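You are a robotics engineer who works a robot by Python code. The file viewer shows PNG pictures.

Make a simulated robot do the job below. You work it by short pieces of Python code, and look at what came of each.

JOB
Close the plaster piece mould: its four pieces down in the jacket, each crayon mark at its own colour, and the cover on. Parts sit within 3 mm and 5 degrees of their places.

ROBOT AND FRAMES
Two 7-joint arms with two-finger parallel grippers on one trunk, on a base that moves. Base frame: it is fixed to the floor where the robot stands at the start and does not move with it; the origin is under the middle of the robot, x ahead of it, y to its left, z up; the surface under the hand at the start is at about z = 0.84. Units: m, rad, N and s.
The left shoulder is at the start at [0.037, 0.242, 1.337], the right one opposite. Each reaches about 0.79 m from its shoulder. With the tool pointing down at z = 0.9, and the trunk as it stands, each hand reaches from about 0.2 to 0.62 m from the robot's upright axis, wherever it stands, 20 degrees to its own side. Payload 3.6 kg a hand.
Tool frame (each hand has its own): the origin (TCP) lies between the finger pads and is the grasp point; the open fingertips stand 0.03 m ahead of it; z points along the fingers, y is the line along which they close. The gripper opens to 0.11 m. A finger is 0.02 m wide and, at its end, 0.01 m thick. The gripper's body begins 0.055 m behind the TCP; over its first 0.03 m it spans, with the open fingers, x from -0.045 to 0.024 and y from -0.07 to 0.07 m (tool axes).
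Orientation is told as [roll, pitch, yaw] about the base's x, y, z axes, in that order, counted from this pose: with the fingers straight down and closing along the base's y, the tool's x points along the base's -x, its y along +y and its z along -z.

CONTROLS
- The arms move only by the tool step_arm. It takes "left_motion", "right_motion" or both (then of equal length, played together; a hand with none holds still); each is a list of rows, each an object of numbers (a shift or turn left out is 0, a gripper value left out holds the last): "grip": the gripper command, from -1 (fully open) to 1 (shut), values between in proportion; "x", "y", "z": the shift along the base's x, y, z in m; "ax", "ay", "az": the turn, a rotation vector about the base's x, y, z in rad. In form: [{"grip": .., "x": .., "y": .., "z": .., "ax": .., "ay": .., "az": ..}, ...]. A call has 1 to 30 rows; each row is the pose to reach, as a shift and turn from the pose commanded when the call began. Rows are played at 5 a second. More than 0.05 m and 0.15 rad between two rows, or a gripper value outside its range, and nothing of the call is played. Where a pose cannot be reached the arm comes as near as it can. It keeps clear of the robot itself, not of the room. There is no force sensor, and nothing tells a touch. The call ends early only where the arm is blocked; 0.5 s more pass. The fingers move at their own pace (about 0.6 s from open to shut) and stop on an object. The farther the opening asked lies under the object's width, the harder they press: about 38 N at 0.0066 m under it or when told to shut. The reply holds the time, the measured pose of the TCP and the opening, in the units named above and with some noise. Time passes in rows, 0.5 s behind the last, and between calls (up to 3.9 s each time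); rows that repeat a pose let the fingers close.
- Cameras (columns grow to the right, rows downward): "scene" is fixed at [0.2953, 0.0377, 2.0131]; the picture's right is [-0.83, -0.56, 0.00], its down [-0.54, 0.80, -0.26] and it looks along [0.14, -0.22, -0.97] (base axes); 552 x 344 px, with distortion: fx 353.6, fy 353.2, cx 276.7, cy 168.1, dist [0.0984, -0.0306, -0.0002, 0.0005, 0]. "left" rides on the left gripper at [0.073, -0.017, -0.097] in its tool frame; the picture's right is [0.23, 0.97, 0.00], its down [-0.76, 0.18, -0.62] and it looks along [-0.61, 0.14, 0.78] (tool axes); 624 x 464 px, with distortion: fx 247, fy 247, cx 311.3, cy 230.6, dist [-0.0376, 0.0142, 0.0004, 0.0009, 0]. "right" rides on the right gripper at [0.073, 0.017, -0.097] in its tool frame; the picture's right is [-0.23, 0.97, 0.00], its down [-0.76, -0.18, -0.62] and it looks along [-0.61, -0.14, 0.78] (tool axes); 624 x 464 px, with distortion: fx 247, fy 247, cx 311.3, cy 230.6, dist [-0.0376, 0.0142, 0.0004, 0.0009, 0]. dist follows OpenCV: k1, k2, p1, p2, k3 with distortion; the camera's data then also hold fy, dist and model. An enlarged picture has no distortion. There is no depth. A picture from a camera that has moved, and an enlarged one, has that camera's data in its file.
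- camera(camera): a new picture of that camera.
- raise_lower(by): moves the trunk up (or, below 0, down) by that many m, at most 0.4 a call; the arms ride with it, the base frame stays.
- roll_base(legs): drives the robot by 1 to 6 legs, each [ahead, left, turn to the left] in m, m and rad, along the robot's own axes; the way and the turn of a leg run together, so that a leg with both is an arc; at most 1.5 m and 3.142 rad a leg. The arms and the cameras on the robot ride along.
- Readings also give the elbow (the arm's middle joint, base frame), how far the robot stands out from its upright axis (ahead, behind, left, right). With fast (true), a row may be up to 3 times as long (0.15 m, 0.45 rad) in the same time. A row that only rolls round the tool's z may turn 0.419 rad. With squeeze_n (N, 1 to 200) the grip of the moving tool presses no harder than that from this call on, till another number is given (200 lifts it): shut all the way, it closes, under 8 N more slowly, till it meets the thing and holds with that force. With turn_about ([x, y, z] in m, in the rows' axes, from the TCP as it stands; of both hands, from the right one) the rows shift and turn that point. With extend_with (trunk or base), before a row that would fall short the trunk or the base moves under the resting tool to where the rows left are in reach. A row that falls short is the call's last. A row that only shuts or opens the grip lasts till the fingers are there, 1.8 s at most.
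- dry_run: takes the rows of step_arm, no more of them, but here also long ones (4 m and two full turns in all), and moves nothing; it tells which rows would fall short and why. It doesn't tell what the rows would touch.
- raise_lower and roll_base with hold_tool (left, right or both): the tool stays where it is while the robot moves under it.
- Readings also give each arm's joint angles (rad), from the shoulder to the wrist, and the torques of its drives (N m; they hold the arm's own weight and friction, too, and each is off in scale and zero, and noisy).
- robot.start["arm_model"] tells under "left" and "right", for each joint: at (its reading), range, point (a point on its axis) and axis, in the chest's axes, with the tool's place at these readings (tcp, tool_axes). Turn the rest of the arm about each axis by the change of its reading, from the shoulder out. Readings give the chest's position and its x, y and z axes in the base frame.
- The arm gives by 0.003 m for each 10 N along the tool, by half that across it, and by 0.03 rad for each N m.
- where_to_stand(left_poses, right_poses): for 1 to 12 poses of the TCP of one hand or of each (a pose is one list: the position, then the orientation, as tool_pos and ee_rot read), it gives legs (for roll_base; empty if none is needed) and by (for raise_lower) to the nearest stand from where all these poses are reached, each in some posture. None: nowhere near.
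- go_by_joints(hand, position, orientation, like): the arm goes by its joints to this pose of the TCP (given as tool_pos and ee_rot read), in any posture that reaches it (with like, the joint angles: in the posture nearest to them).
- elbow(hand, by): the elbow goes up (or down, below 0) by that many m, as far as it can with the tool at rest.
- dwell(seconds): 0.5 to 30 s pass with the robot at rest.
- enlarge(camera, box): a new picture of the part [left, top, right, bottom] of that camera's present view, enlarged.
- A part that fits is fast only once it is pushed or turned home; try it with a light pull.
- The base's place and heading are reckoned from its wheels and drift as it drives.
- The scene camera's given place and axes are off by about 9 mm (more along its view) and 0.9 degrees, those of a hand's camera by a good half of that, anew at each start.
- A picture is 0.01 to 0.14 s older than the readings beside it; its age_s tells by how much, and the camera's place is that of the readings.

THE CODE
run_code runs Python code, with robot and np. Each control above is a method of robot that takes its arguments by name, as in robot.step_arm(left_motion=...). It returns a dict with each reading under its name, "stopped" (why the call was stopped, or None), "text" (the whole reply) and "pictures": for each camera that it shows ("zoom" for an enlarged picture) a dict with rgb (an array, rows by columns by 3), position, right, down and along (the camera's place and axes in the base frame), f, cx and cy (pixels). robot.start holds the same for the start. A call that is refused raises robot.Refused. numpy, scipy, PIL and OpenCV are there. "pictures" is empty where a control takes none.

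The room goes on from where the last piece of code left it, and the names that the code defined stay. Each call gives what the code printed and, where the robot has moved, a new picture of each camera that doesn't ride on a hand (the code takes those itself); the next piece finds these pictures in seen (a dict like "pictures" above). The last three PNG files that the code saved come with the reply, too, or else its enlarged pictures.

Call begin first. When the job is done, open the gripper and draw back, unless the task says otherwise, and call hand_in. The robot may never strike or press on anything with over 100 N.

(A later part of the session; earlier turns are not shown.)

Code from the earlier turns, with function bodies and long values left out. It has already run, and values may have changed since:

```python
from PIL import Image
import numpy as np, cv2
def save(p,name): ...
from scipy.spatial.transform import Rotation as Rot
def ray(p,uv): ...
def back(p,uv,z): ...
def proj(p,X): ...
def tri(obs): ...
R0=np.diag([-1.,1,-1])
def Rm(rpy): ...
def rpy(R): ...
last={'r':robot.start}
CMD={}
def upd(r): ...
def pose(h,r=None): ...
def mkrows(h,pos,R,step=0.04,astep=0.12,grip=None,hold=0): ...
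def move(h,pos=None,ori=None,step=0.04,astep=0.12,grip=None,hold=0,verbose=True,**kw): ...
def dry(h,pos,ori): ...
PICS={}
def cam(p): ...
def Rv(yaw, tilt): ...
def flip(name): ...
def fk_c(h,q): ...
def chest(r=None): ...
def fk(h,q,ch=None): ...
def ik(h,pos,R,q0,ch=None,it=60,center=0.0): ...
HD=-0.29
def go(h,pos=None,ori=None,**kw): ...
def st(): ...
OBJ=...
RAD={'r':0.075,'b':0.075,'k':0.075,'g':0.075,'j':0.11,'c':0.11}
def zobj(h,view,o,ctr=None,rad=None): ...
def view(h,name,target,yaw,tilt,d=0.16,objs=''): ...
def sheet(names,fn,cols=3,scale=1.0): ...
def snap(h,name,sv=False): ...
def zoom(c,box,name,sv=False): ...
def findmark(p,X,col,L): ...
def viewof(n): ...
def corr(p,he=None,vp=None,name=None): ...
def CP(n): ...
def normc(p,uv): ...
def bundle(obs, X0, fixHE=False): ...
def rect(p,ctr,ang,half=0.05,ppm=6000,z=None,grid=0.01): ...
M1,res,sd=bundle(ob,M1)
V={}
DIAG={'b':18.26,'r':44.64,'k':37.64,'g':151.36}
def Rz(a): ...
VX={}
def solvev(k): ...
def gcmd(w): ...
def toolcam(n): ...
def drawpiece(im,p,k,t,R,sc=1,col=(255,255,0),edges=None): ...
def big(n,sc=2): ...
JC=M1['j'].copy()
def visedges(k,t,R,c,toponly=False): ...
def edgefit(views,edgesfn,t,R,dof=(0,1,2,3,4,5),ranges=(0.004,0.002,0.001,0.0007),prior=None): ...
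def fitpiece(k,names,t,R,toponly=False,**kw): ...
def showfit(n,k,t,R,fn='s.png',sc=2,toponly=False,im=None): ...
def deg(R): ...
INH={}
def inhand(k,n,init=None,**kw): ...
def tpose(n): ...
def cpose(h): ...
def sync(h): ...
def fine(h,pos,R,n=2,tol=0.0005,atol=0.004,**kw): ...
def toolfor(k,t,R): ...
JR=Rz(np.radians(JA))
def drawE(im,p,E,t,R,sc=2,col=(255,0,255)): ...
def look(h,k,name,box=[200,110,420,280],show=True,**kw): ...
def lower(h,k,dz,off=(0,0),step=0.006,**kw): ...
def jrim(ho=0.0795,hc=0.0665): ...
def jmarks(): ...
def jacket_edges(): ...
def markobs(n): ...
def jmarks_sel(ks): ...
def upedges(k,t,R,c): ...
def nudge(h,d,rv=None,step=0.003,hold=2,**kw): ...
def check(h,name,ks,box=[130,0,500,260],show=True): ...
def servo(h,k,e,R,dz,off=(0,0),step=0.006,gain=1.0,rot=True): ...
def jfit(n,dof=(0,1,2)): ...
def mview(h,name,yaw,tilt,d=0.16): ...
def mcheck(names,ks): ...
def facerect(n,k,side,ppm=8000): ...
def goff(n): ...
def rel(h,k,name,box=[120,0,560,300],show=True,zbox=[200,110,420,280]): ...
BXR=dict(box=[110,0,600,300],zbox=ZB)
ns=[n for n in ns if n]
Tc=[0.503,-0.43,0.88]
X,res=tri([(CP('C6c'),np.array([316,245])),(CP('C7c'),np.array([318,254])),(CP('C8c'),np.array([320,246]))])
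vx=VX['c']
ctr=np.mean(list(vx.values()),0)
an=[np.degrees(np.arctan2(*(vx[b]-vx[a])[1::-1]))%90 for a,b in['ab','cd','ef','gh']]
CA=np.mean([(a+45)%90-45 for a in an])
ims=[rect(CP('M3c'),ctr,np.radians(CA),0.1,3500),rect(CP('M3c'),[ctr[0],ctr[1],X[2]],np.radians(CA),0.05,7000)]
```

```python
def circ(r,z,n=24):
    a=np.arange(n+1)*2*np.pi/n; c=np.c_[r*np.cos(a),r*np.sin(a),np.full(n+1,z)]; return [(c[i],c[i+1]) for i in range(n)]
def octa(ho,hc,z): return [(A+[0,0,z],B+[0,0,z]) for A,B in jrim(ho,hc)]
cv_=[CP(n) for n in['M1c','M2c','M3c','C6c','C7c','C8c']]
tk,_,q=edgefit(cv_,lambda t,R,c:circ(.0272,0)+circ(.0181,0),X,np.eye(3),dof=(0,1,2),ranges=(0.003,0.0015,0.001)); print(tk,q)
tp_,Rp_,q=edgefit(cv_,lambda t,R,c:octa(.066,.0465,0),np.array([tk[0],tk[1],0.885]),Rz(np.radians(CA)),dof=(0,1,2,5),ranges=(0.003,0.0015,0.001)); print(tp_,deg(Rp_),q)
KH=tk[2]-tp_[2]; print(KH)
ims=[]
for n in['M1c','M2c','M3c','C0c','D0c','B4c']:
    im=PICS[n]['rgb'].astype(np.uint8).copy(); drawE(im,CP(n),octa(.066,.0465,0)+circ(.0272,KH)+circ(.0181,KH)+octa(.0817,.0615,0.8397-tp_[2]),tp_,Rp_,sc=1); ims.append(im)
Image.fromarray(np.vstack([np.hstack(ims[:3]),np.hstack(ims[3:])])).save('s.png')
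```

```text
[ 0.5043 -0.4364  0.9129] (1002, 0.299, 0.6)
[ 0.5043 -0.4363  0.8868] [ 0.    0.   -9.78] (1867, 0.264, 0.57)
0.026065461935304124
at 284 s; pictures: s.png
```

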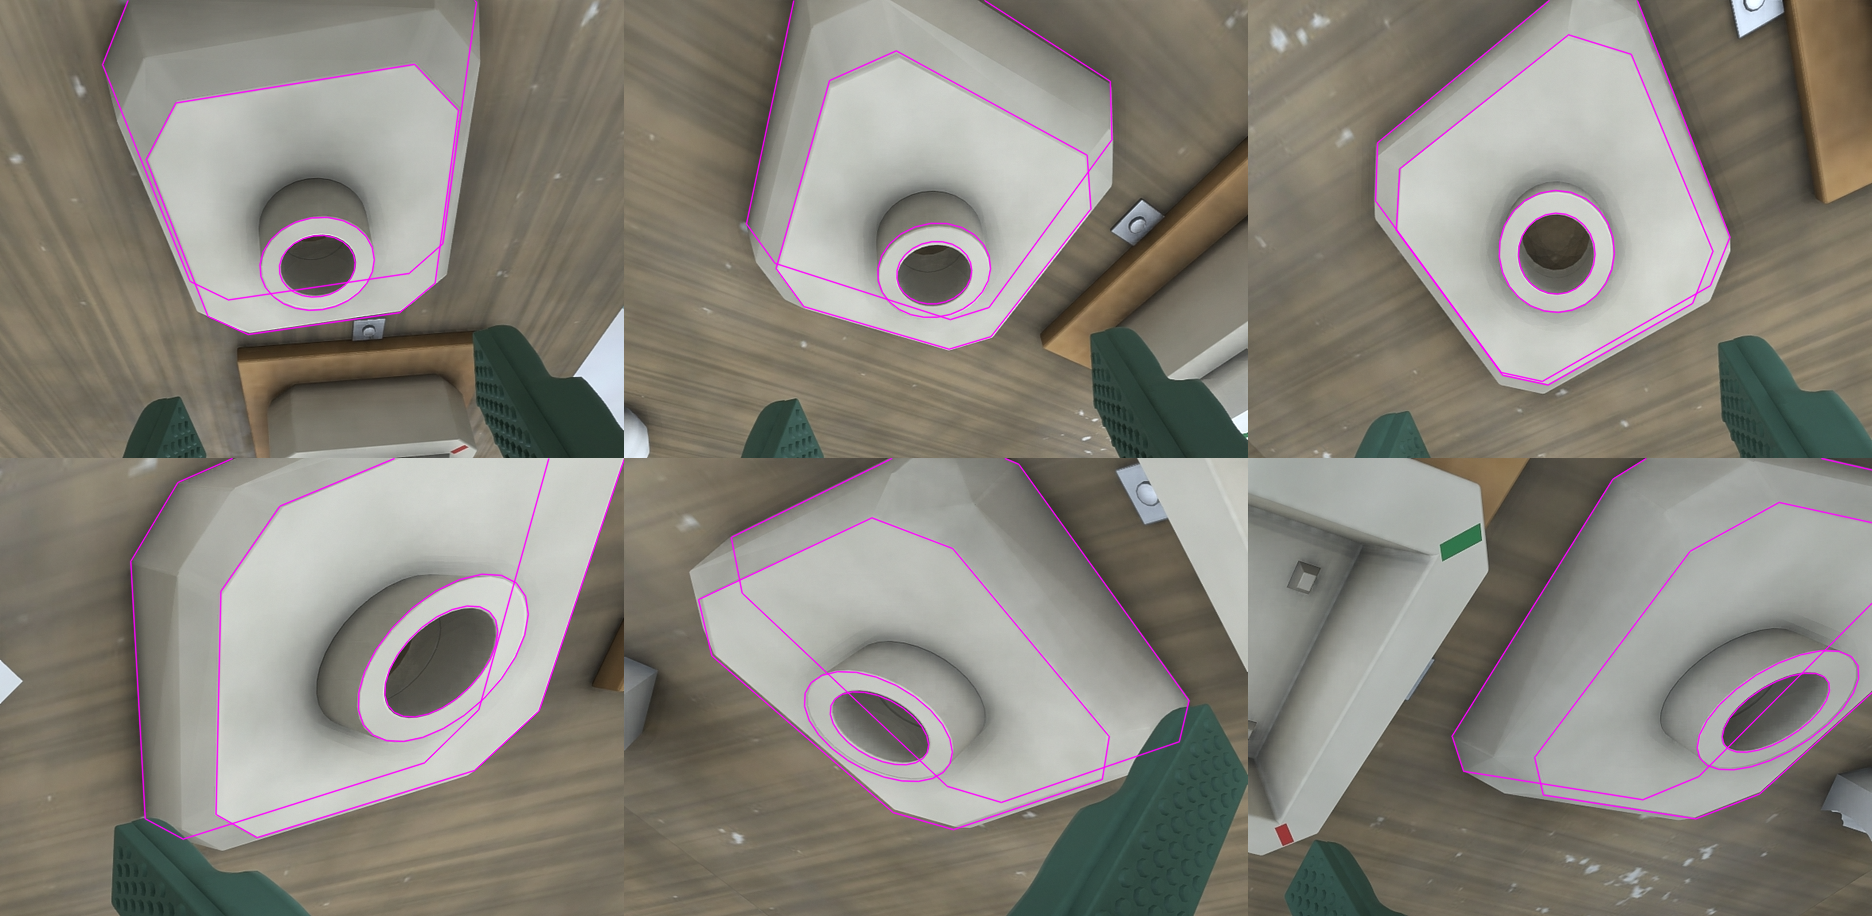

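```python
CT=np.array([0.5043,-0.4363,0.8863]); CR=Rz(np.radians(-9.78)); KH=0.0258
def cedges(t,R,c): return octa(.0658,.0463,0)+circ(.0266,KH)+circ(.0177,KH)
gp=CT+[0,0,0.034]; gR=Rm([0,0,np.radians(-9.78)])
sync('right')
go('right',gp+[0,0,0.05],gR,grip=gcmd(0.085),step=0.025,hold=2)
CB=[130,20,520,300]
zoom('right',CB,'N1'); t,R,q=edgefit([CP('N1')],cedges,CT,CR,dof=(0,1,2,5),ranges=(0.003,0.0015,0.001)); print((t-CT)*1000,deg(R),q)
tp,tR=tpose('N1'); d=t+[0,0,0.034]-tp; print(d*1000,deg(gR@tR.T))
nudge('right',d*[0.8,0.8,1],step=0.01)
zoom('right',CB,'N2'); t,R,q=edgefit([CP('N2')],cedges,CT,CR,dof=(0,1,2,5),ranges=(0.003,0.0015,0.001)); print((t-CT)*1000,deg(R),q)
tp,tR=tpose('N2'); d=t+[0,0,0.034]-tp; print(d*1000,deg(gR@tR.T))
im=big('N2'); drawE(im,CP('N2'),cedges(0,0,0),t,R); Image.fromarray(im).save('s.png')
```

```text
right at [ 0.5055 -0.4362  0.9707] [ 0.     0.011 -0.172] w 0.0851 err [1.2 0.1 0.4] [ 0.002  0.011 -0.001]
[-0.4169 -0.4741  0.3883] [ 0.    0.   -9.69] (461, 0.107, 0.9)
[ -0.5093  -1.303  -50.1053] [-0.07 -0.57 -0.14]
right at [ 0.5026 -0.4365  0.92  ] [ 0.     0.009 -0.172] w 0.0851 err [-1.3  0.8 -0.2] [ 0.002  0.009 -0.001]
[-0.0762 -0.752   1.1773] [ 0.    0.   -9.72] (450, 0.153, 0.71)
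[ 0.939  -0.4023  0.0659] [-0.08 -0.55 -0.06]
at 288 s; pictures: scene, s.png
```

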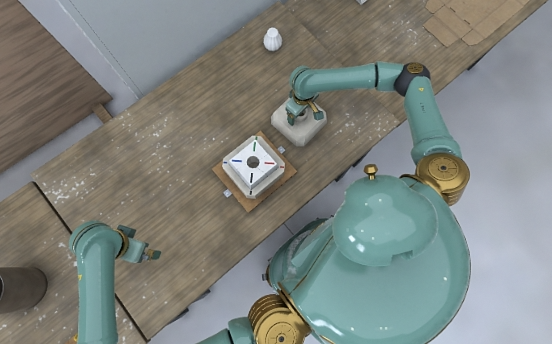

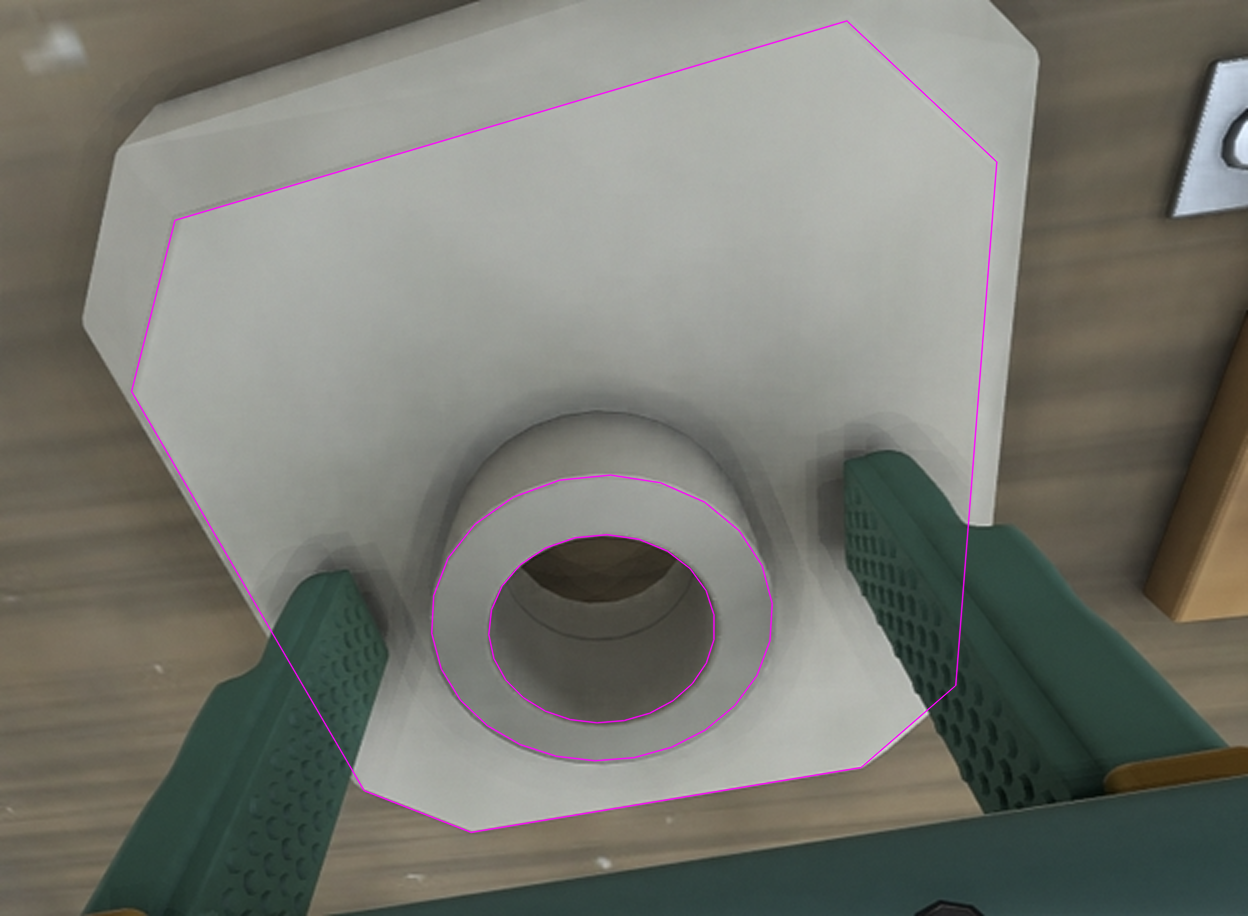

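```python
nudge('right',d*[0.7,0.7,0],rv=[0,-0.006,0])
INH['c']=(tR.T@(t-tp),tR.T@R)
def cinhand(n):
    zoom('right',CB,n); tp,tR=tpose(n); a,A=INH['c']
    t,R,q=edgefit([CP(n)],cedges,tp+tR@a,tR@A,ranges=(0.002,0.0012,0.001)); INH['c']=(tR.T@(t-tp),tR.T@R)
    print('cover inhand',np.round(INH['c'][0]*1000,1),deg(R0@INH['c'][1]),'world',t,deg(R),q,last['r']['right_width'],last['r']['right_joint torques']); return t,R
cinhand('N3')
move('right',grip=gcmd(0.062),hold=1)
move('right',grip=1,hold=6,squeeze_n=40)
cinhand('N4')
nudge('right',[0,0,0.012],step=0.002); cinhand('N5')
upd(robot.dwell(seconds=2)); t,R=cinhand('N6')
im=big('N6'); drawE(im,CP('N6'),cedges(0,0,0),t,R); Image.fromarray(im).save('s.png')
```

```text
right at [ 0.5044 -0.4372  0.9208] [-0.002 -0.002 -0.171] w 0.0851 err [-0.1  0.4  0.6] [-0.002  0.004 -0.   ]
cover inhand [-0.1 -0.6 33.9] [-0.97  0.41 -0.04] world [ 0.5052 -0.436   0.8874] [-1.02  0.22 -9.74] (445, 0.178, 0.71) 0.0851 [17.91, -0.1, 8.95, 1.52, -0.01, -0.06, -0.09]
right at [ 0.5044 -0.4371  0.9205] [-0.002 -0.002 -0.171] w 0.0621 err [-0.1  0.5  0.3] [-0.002  0.004 -0.   ]
right at [ 0.5047 -0.4373  0.9205] [-0.002  0.    -0.171] w 0.0539 err [0.2 0.3 0.3] [-0.002  0.006 -0.   ]
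cover inhand [-0.1 -0.6 33.5] [-0.86  0.51 -0.13] world [ 0.5054 -0.4362  0.8876] [-0.9   0.44 -9.81] (441, 0.118, 0.76) 0.0539 [19.29, -0.18, 9.65, 2.11, -0.11, -0.07, 0.11]
right at [ 0.5055 -0.4379  0.9316] [-0.002  0.    -0.171] w 0.0539 err [ 1.  -0.3 -0.6] [-0.002  0.006 -0.   ]
cover inhand [-0.1 -0.6 33.5] [-0.89  0.55 -0.14] world [ 0.5064 -0.4385  0.8995] [-0.9   0.56 -9.89] (440, 0.114, 0.81) 0.0539 [21.32, -0.17, 12.07, 1.66, 0.0, -0.04, -0.09]
cover inhand [-0.1 -0.6 33.6] [-0.92  0.4  -0.05] world [ 0.5063 -0.4384  0.8992] [-0.93  0.43 -9.8 ] (446, 0.123, 0.76) 0.0539 [21.69, 0.26, 11.8, 1.82, 0.0, 0.02, -0.06]
at 295 s; pictures: scene, s.png
```

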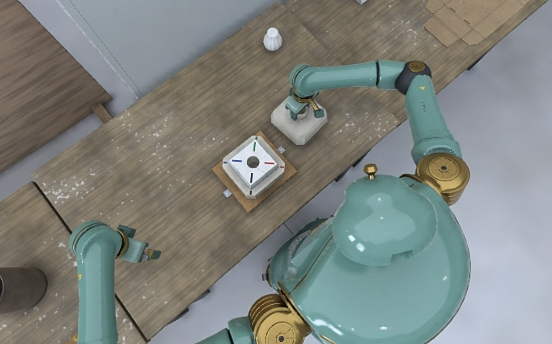

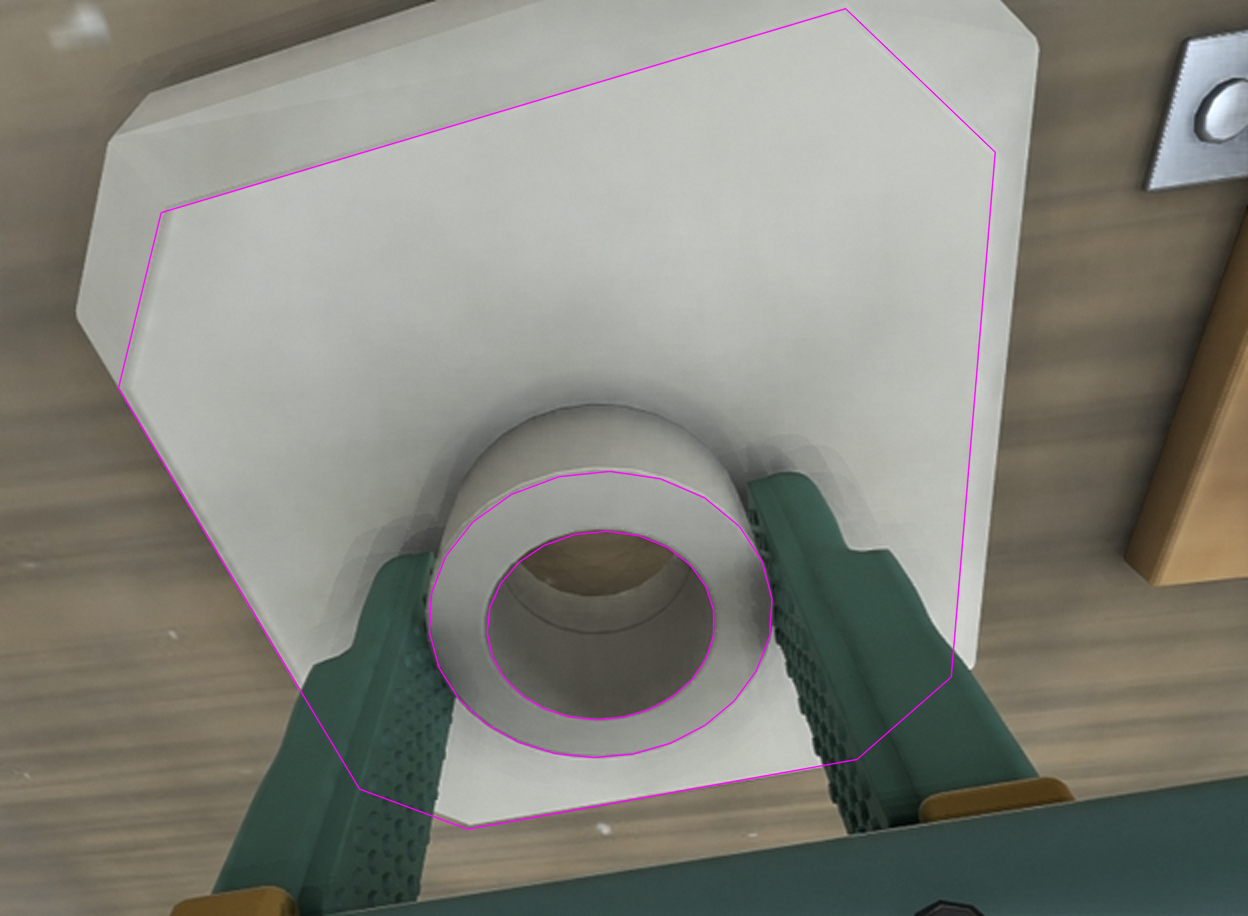

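```python
tp,tR=tpose('N4'); tN4=tp+tR@np.array([-0.0001,-0.0002,0.0336])
CIN=(tR.T@(tN4-tp),tR.T@CR); CFIT=INH['c']
CS=np.array([JC[0],JC[1],JC[2]+0.0466])
sR=JR@CIN[1].T; sp=CS-sR@CIN[0]; print(sp,rpy(sR))
sync('right')
go('right',[CMD['right'][0][0],CMD['right'][0][1],sp[2]+0.055],step=0.012)
r=go('right',sp+[0,0,0.055],sR,step=0.015,hold=2)
t,R=cinhand('N7')
sync('left')
go('left',[0.575,0.02,0.99],Rv(HD-1.57,0.7),hold=2)
snap('left','N8'); zobj('left','N8','j',ctr=JC+[0,0,0.03],rad=0.13); st()
n='N8j'; im=big(n); p=CP(n); drawE(im,p,jrim(0.0817,0.0615)+jmarks(),JC,JR)
tp,tR=cpose('right'); tc=tp+tR@CIN[0]; Rc=tR@CIN[1]; print(tc-CS,deg(Rc@JR.T))
drawE(im,p,octa(.0817,.0615,-0.0466)+cedges(0,0,0),tc,Rc,col=(255,255,0)); Image.fromarray(im[::-1,::-1]).save('s.png')
```

```text
[ 0.5268 -0.187   1.0008] [-0.0008 -0.0011 -0.2715]
right at [ 0.5058 -0.4363  1.0561] [-0.002  0.    -0.171] w 0.0539 err [-0.6  1.5  0.3] [-0.002 -0.    -0.001]
right at [ 0.5234 -0.185   1.0553] [ 0.003 -0.003 -0.266] w 0.0539 err [-3.4  2.  -0.5] [ 0.003 -0.003  0.006]
cover inhand [-0.1 -0.7 33.5] [-0.76  0.46 -0.05] world [ 0.5248 -0.1867  1.0213] [ -0.55   0.24 -15.27] (444, 0.126, 0.78) 0.0539 [21.17, -0.13, 12.55, 0.4, -0.01, 0.0, -0.16]
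left at [0.5769 0.0197 0.9918] [-0.003 -0.701 -1.862] w 0.1101 err [ 1.9 -0.3  1.8] [-0.     0.002 -0.004]
left [0.5769, 0.0197, 0.9918] [-0.003, -0.701, -1.862] 0.1101 [1.525, 1.171, -1.737, 1.887, 2.358, -1.058, -0.857] elbow [0.4443, 0.3592, 1.2202]
right [0.5233, -0.1848, 1.0554] [0.003, -0.003, -0.266] 0.0539 [1.686, 0.168, -1.583, 1.616, 2.187, -1.89, 2.032] elbow [0.3809, -0.4407, 1.2498]
chest [0.1385, -0.0907, 1.2454] [0.9536, -0.2836, -0.1007] t 304.2
[-0.0022  0.0013  0.0541] [ 0.2  -0.22  0.34]
at 304 s; pictures: scene, s.png
```

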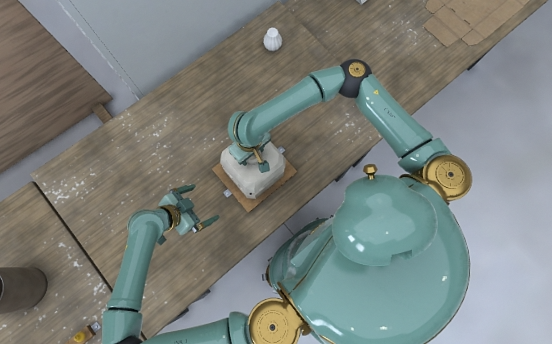

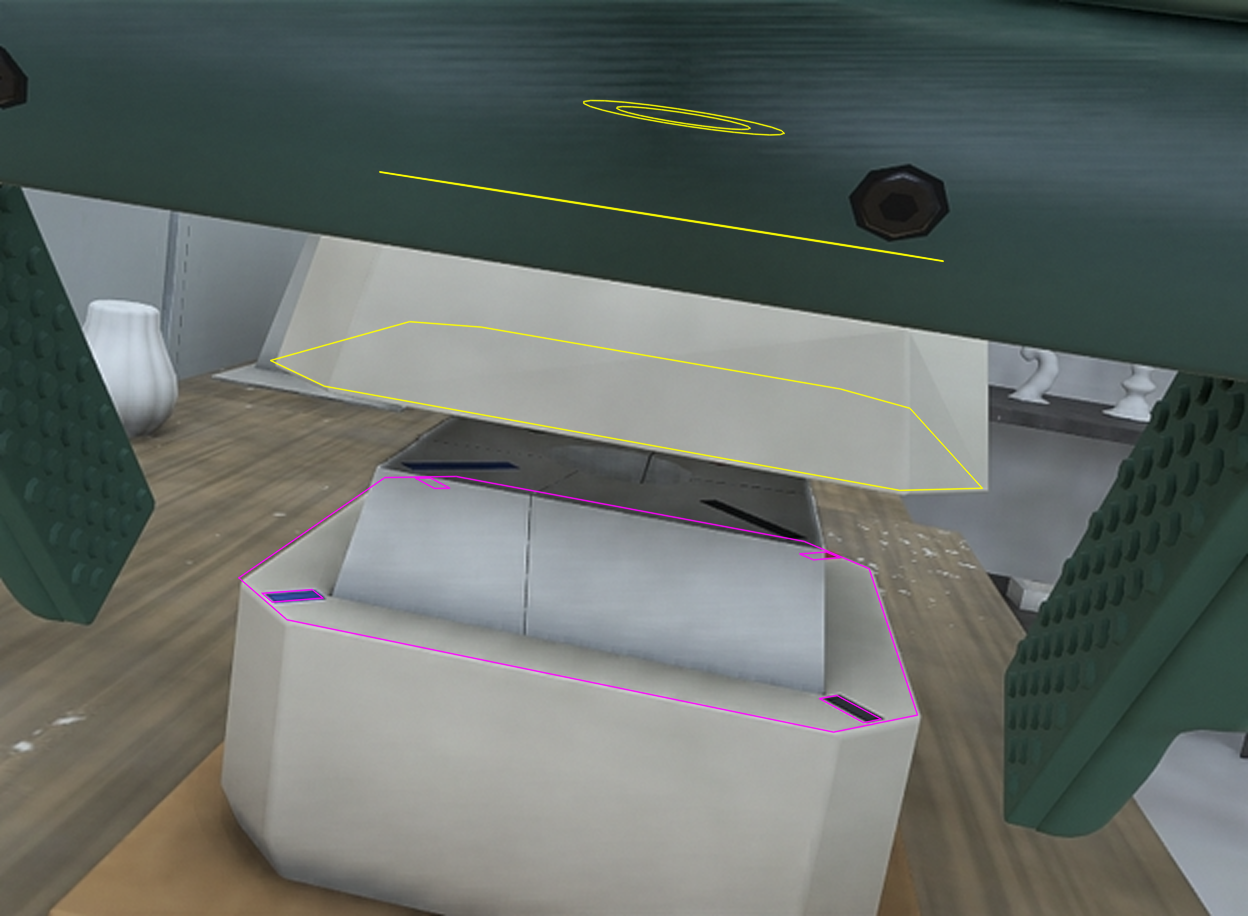

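```python
def cerr():
    tp,tR=cpose('right'); tp2,tR2=pose('right'); tp=0.6*tp+0.4*tp2
    tc=tp+tR@CIN[0]; Rc=tR@CIN[1]; print('cover err',np.round((tc-CS)*1000,1),deg(Rc@JR.T),last['r']['right_joint torques']); return tc,Rc
def side(name,tc,Rc):
    snap('left',name); zobj('left',name,'j',ctr=JC+[0,0,0.01],rad=0.11); n=name+'j'; p=CP(n)
    # near edges only: the side of the jacket and of the cover that faces this camera
    near=lambda E,t,R:[(A,B) for A,B in E if (R@np.cross(B-A,[0,0,1]))@(p['position']-t-R@A)>0.02]
    im=big(n); drawE(im,p,near(jrim(0.0817,0.0615),JC,JR),JC,JR); drawE(im,p,near(octa(.0817,.0615,-0.0466),tc,Rc),tc,Rc,col=(255,255,0)); Image.fromarray(im[::-1,::-1]).save('s.png')
tc,Rc=cerr(); e=tc-CS
nudge('right',[-e[0]*0.8,-e[1]*0.8,0.036-e[2]],rv=Rot.from_matrix(JR@Rc.T).as_rotvec()*0.7,step=0.006); tc,Rc=cerr(); e=tc-CS
nudge('right',[-e[0]*0.6,-e[1]*0.6,0.022-e[2]],step=0.004); tc,Rc=cerr(); e=tc-CS
nudge('right',[-e[0]*0.6,-e[1]*0.6,0.010-e[2]],step=0.004); tc,Rc=cerr(); e=tc-CS
cinhand('N9'); side('N10',tc,Rc)
```

```text
cover err [-2.7  1.7 54.3] [ 0.2  -0.22  0.34] [22.08, -0.59, 12.62, 0.27, -0.07, 0.0, -0.03]
right at [ 0.5264 -0.1875  1.0361] [-0.004  0.004 -0.276] w 0.0539 err [-2.6  0.9 -1.4] [ 0.001  0.003 -0.   ]
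cover err [ 0.2 -1.1 35.1] [-0.12  0.25 -0.1 ] [22.26, -0.63, 12.5, 0.25, 0.03, -0.04, -0.04]
right at [ 0.5254 -0.1858  1.0235] [-0.004  0.004 -0.276] w 0.0539 err [-3.4  2.  -0.9] [ 0.001  0.003 -0.   ]
cover err [-0.6  1.2 22.4] [-0.05  0.22 -0.26] [22.43, -0.79, 12.53, 1.0, 0.01, -0.05, -0.05]
right at [ 0.5268 -0.1874  1.0119] [-0.004  0.004 -0.276] w 0.0539 err [-2.4  1.1 -0.1] [ 0.001  0.003 -0.   ]
cover err [ 0.3 -0.6 10.8] [-0.06  0.27 -0.2 ] [22.43, -0.89, 12.48, 0.74, 0.04, -0.07, -0.05]
cover inhand [-0.1 -0.6 33.6] [-0.91  0.34 -0.03] world [ 0.5273 -0.1884  0.9778] [ -1.1    0.51 -15.79] (439, 0.111, 0.77) 0.0539 [22.43, -0.89, 12.48, 0.74, 0.04, -0.07, -0.05]
at 308 s; pictures: scene, s.png
```

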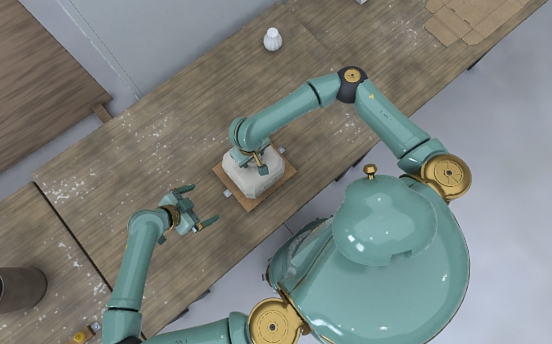

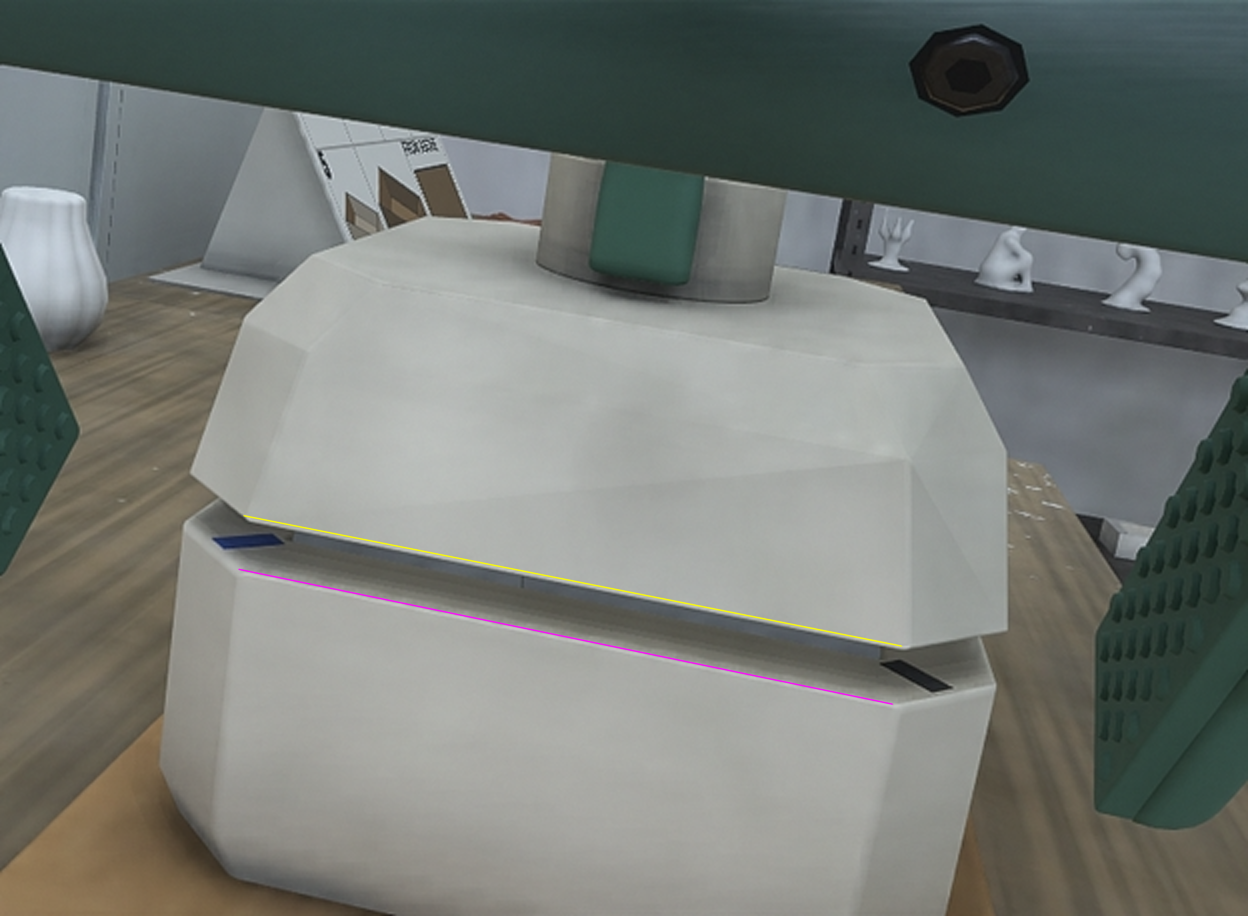

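```python
nudge('right',[-e[0]*0.4,-e[1]*0.4,0.004-e[2]],step=0.002); tc,Rc=cerr(); e=tc-CS
nudge('right',[0,0,-e[2]],step=0.0015); tc,Rc=cerr(); e=tc-CS
nudge('right',[0,0,-0.0015],step=0.001); tc,Rc=cerr(); e=tc-CS
cinhand('N11'); side('N12',tc,Rc)
```

```text
right at [ 0.528  -0.1889  1.0049] [-0.004  0.004 -0.277] w 0.0539 err [-1.1 -0.6 -0.3] [ 0.001  0.003 -0.001]
cover err [ 1.1 -1.4  4.2] [ 0.02  0.28 -0.26] [22.36, -1.14, 12.63, 1.09, 0.02, 0.01, -0.03]
right at [ 0.5275 -0.1874  1.0027] [-0.002  0.    -0.278] w 0.0539 err [-1.6  0.9  1.7] [ 0.002 -0.001 -0.002]
cover err [0.6 0.  0.9] [ 0.02  0.07 -0.28] [20.9, -1.32, 11.18, 0.87, 0.19, -0.15, -0.04]
right at [ 0.5278 -0.1877  1.0027] [-0.002  0.002 -0.278] w 0.0539 err [-1.3  0.6  3.2] [ 0.002  0.001 -0.002]
cover err [ 0.8 -0.3  0.9] [ 0.07  0.19 -0.29] [20.27, -1.69, 9.07, 0.62, 0.01, -0.3, 0.12]
cover inhand [-0.1 -0.6 33.6] [-0.95  0.26 -0.01] world [ 0.5276 -0.1877  0.9675] [ -0.98   0.4  -15.85] (446, 0.095, 0.76) 0.0539 [20.27, -1.69, 9.07, 0.62, 0.01, -0.3, 0.12]
at 311 s; pictures: scene, s.png
```

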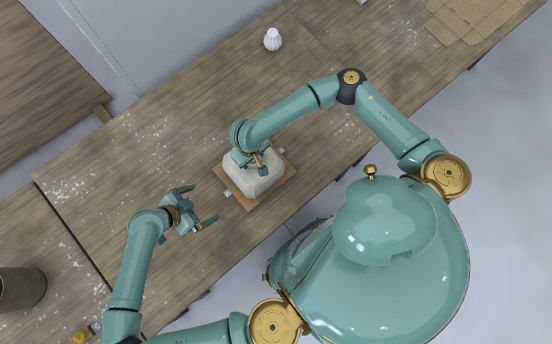

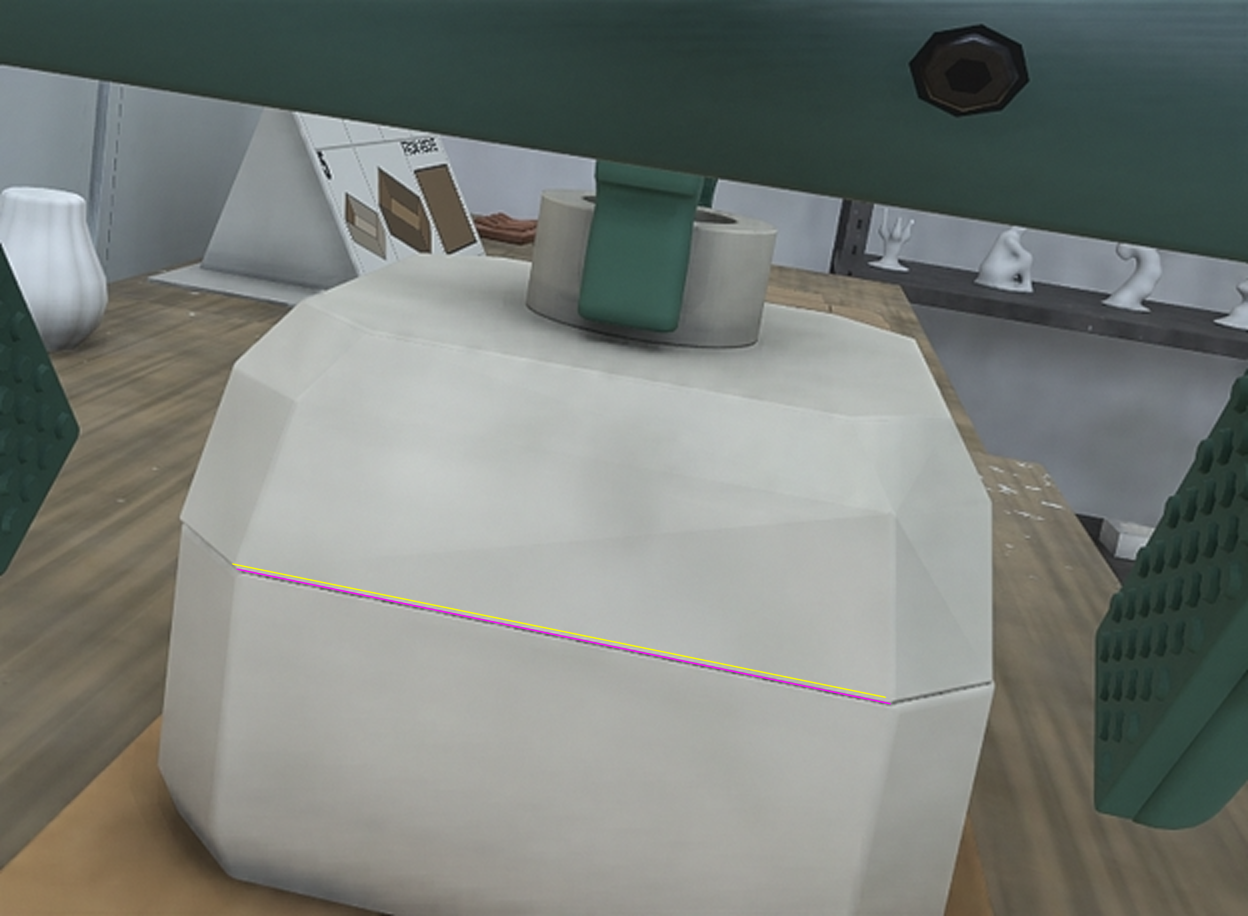

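```python
nudge('right',[0,0,0.0008],step=0.001,hold=1)
move('right',grip=gcmd(0.08),hold=4)
nudge('right',[0,0,0.04],step=0.01); nudge('right',[0,0,0.06],step=0.03,grip=-1)
snap('left','O1'); zobj('left','O1','j',ctr=JC+[0,0,0.01],rad=0.11)
go('left',[0.60,0.20,1.10],[0,0,HD-1.0])
# look down the spout
R=Rv(HD,0.0); go('right',[JC[0]+0.068,JC[1]-0.037,1.09],R,hold=2); snap('right','O2'); zobj('right','O2','j',ctr=CS+[0,0,0.01],rad=0.035)
go('right',[0.50,-0.38,1.10],[0,0,HD+1.2])
go('right',[0.50,-0.385,1.0],Rv(HD+1.75,0.65),hold=2); snap('right','O3'); zobj('right','O3','j',ctr=JC+[0,0,0.01],rad=0.11)
ims=[PICS[n]['rgb'][:458,:624][::-1,::-1].astype(np.uint8) for n in['O1j','O3j','O2j'] if n in PICS]
Image.fromarray(np.hstack(ims)).save('s.png')
t,R,q=edgefit([CP('O2'),CP('O3j'),CP('O1j')],cedges,CS,JR,dof=(0,1,2,5),ranges=(0.003,0.0015,0.001)); print((t-CS)*1000,deg(R@JR.T),q)
```

```text
right at [ 0.5273 -0.1874  1.0023] [-0.001  0.002 -0.274] w 0.0539 err [-1.8  0.9  2. ] [0.003 0.    0.002]
right at [ 0.527 -0.188  1.001] [-0.005 -0.001 -0.278] w 0.0797 err [-2.1  0.3  0.7] [-0.002 -0.001 -0.002]
right at [ 0.5265 -0.1872  1.0409] [-0.005 -0.001 -0.278] w 0.0797 err [-2.6  1.1  0.6] [-0.002 -0.001 -0.002]
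right at [ 0.5271 -0.1855  1.1006] [-0.006 -0.002 -0.276] w 0.1097 err [-2.   2.8  0.3] [-0.003 -0.002 -0.   ]
left at [0.5999 0.1989 1.1008] [-0.002  0.002 -1.293] w 0.1101 err [-0.1 -1.1  0.8] [ 0.001  0.002 -0.003]
right at [ 0.5936 -0.2223  1.0909] [-0.001 -0.002 -0.293] w 0.1097 err [-1.3  2.   0.9] [-0.002 -0.002 -0.003]
right at [ 0.4971 -0.3797  1.0997] [-0.002 -0.004  0.916] w 0.1097 err [-2.9  0.3 -0.3] [ 0.002 -0.004  0.006]
right at [ 0.4979 -0.3837  0.9996] [-0.002 -0.657  1.463] w 0.1097 err [-2.1  1.3 -0.4] [ 0.007 -0.002  0.002]
[0.9909 0.5493 0.6885] [ 0.    0.   -0.66] (1038, 0.224, 0.7)
at 324 s; pictures: scene, s.png
```

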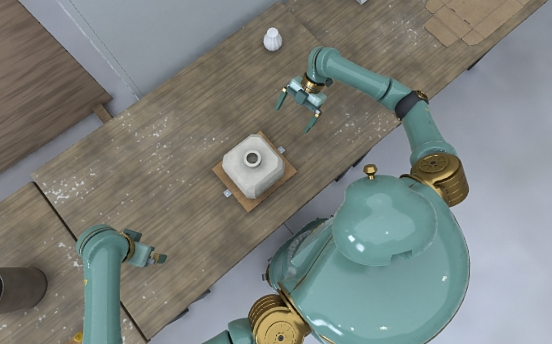

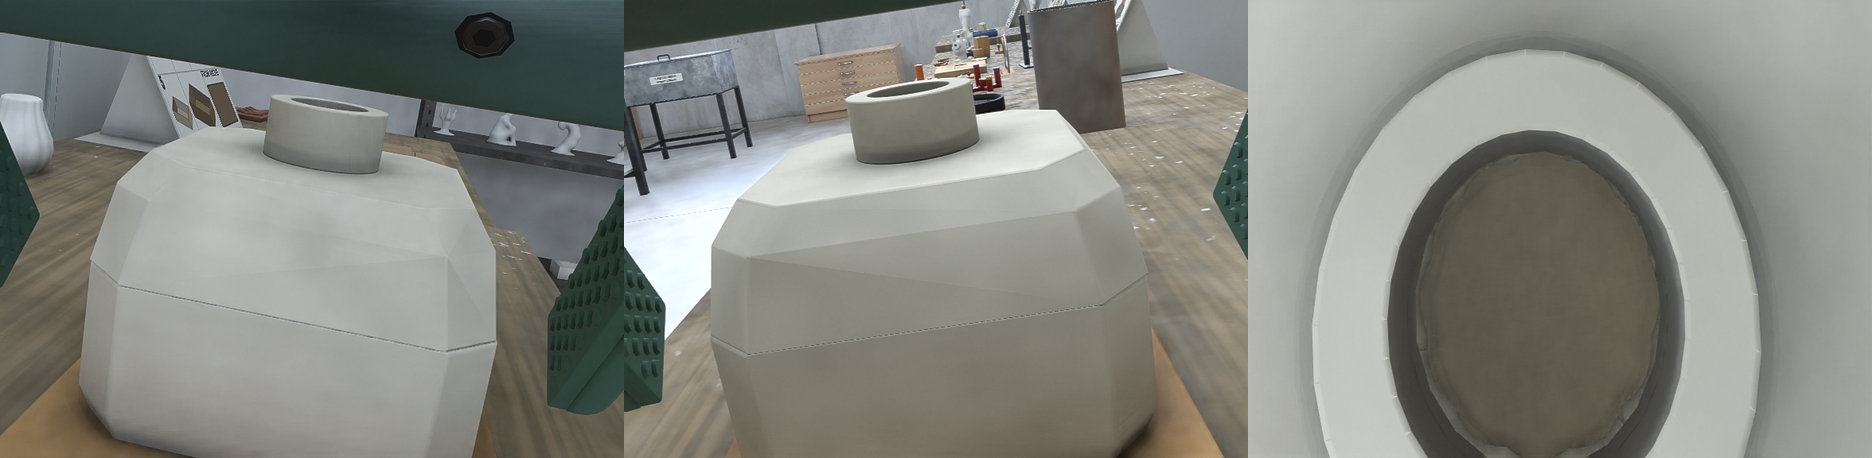

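```python
go('right',[0.46,-0.45,1.10],Rv(HD+1.2,0.2))
go('right',[0.42,-0.55,1.13],[0,0,HD],grip=-1)
upd(robot.dwell(seconds=2)); st()
zoom('scene',[190,105,330,225],'end',True)
```

```text
right at [ 0.4573 -0.4503  1.1008] [ 0.002 -0.207  0.913] w 0.1097 err [-2.7 -0.3  0.8] [ 0.007 -0.003  0.003]
right at [ 0.4189 -0.5495  1.1301] [ 0.003 -0.006 -0.293] w 0.1097 err [-1.1  0.5  0.1] [ 0.001 -0.007 -0.003]
left [0.5996, 0.1986, 1.101] [-0.004, 0.004, -1.287] 0.1101 [1.981, 1.377, -1.763, 1.96, 2.349, -2.035, 0.265] elbow [0.3934, 0.4016, 1.2625]
right [0.4191, -0.549, 1.1301] [0.002, -0.007, -0.289] 0.1097 [1.635, 1.171, -1.274, 1.866, 2.468, -2.293, 1.536] elbow [0.1492, -0.6353, 1.2443]
chest [0.1384, -0.0903, 1.244] [0.9536, -0.2836, -0.1007] t 330.2
at 330 s; pictures: scene, end.png
```

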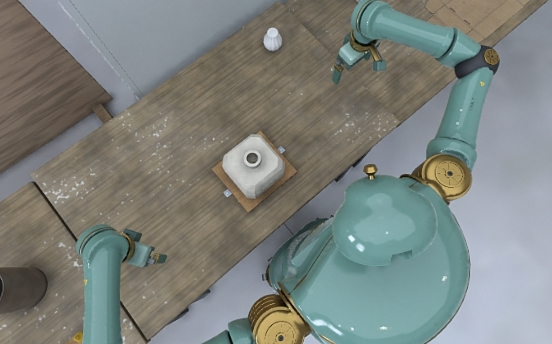

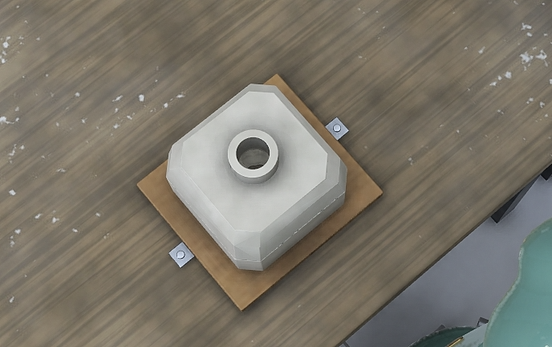

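Request:
hand_in()

```text
Handed in.
```

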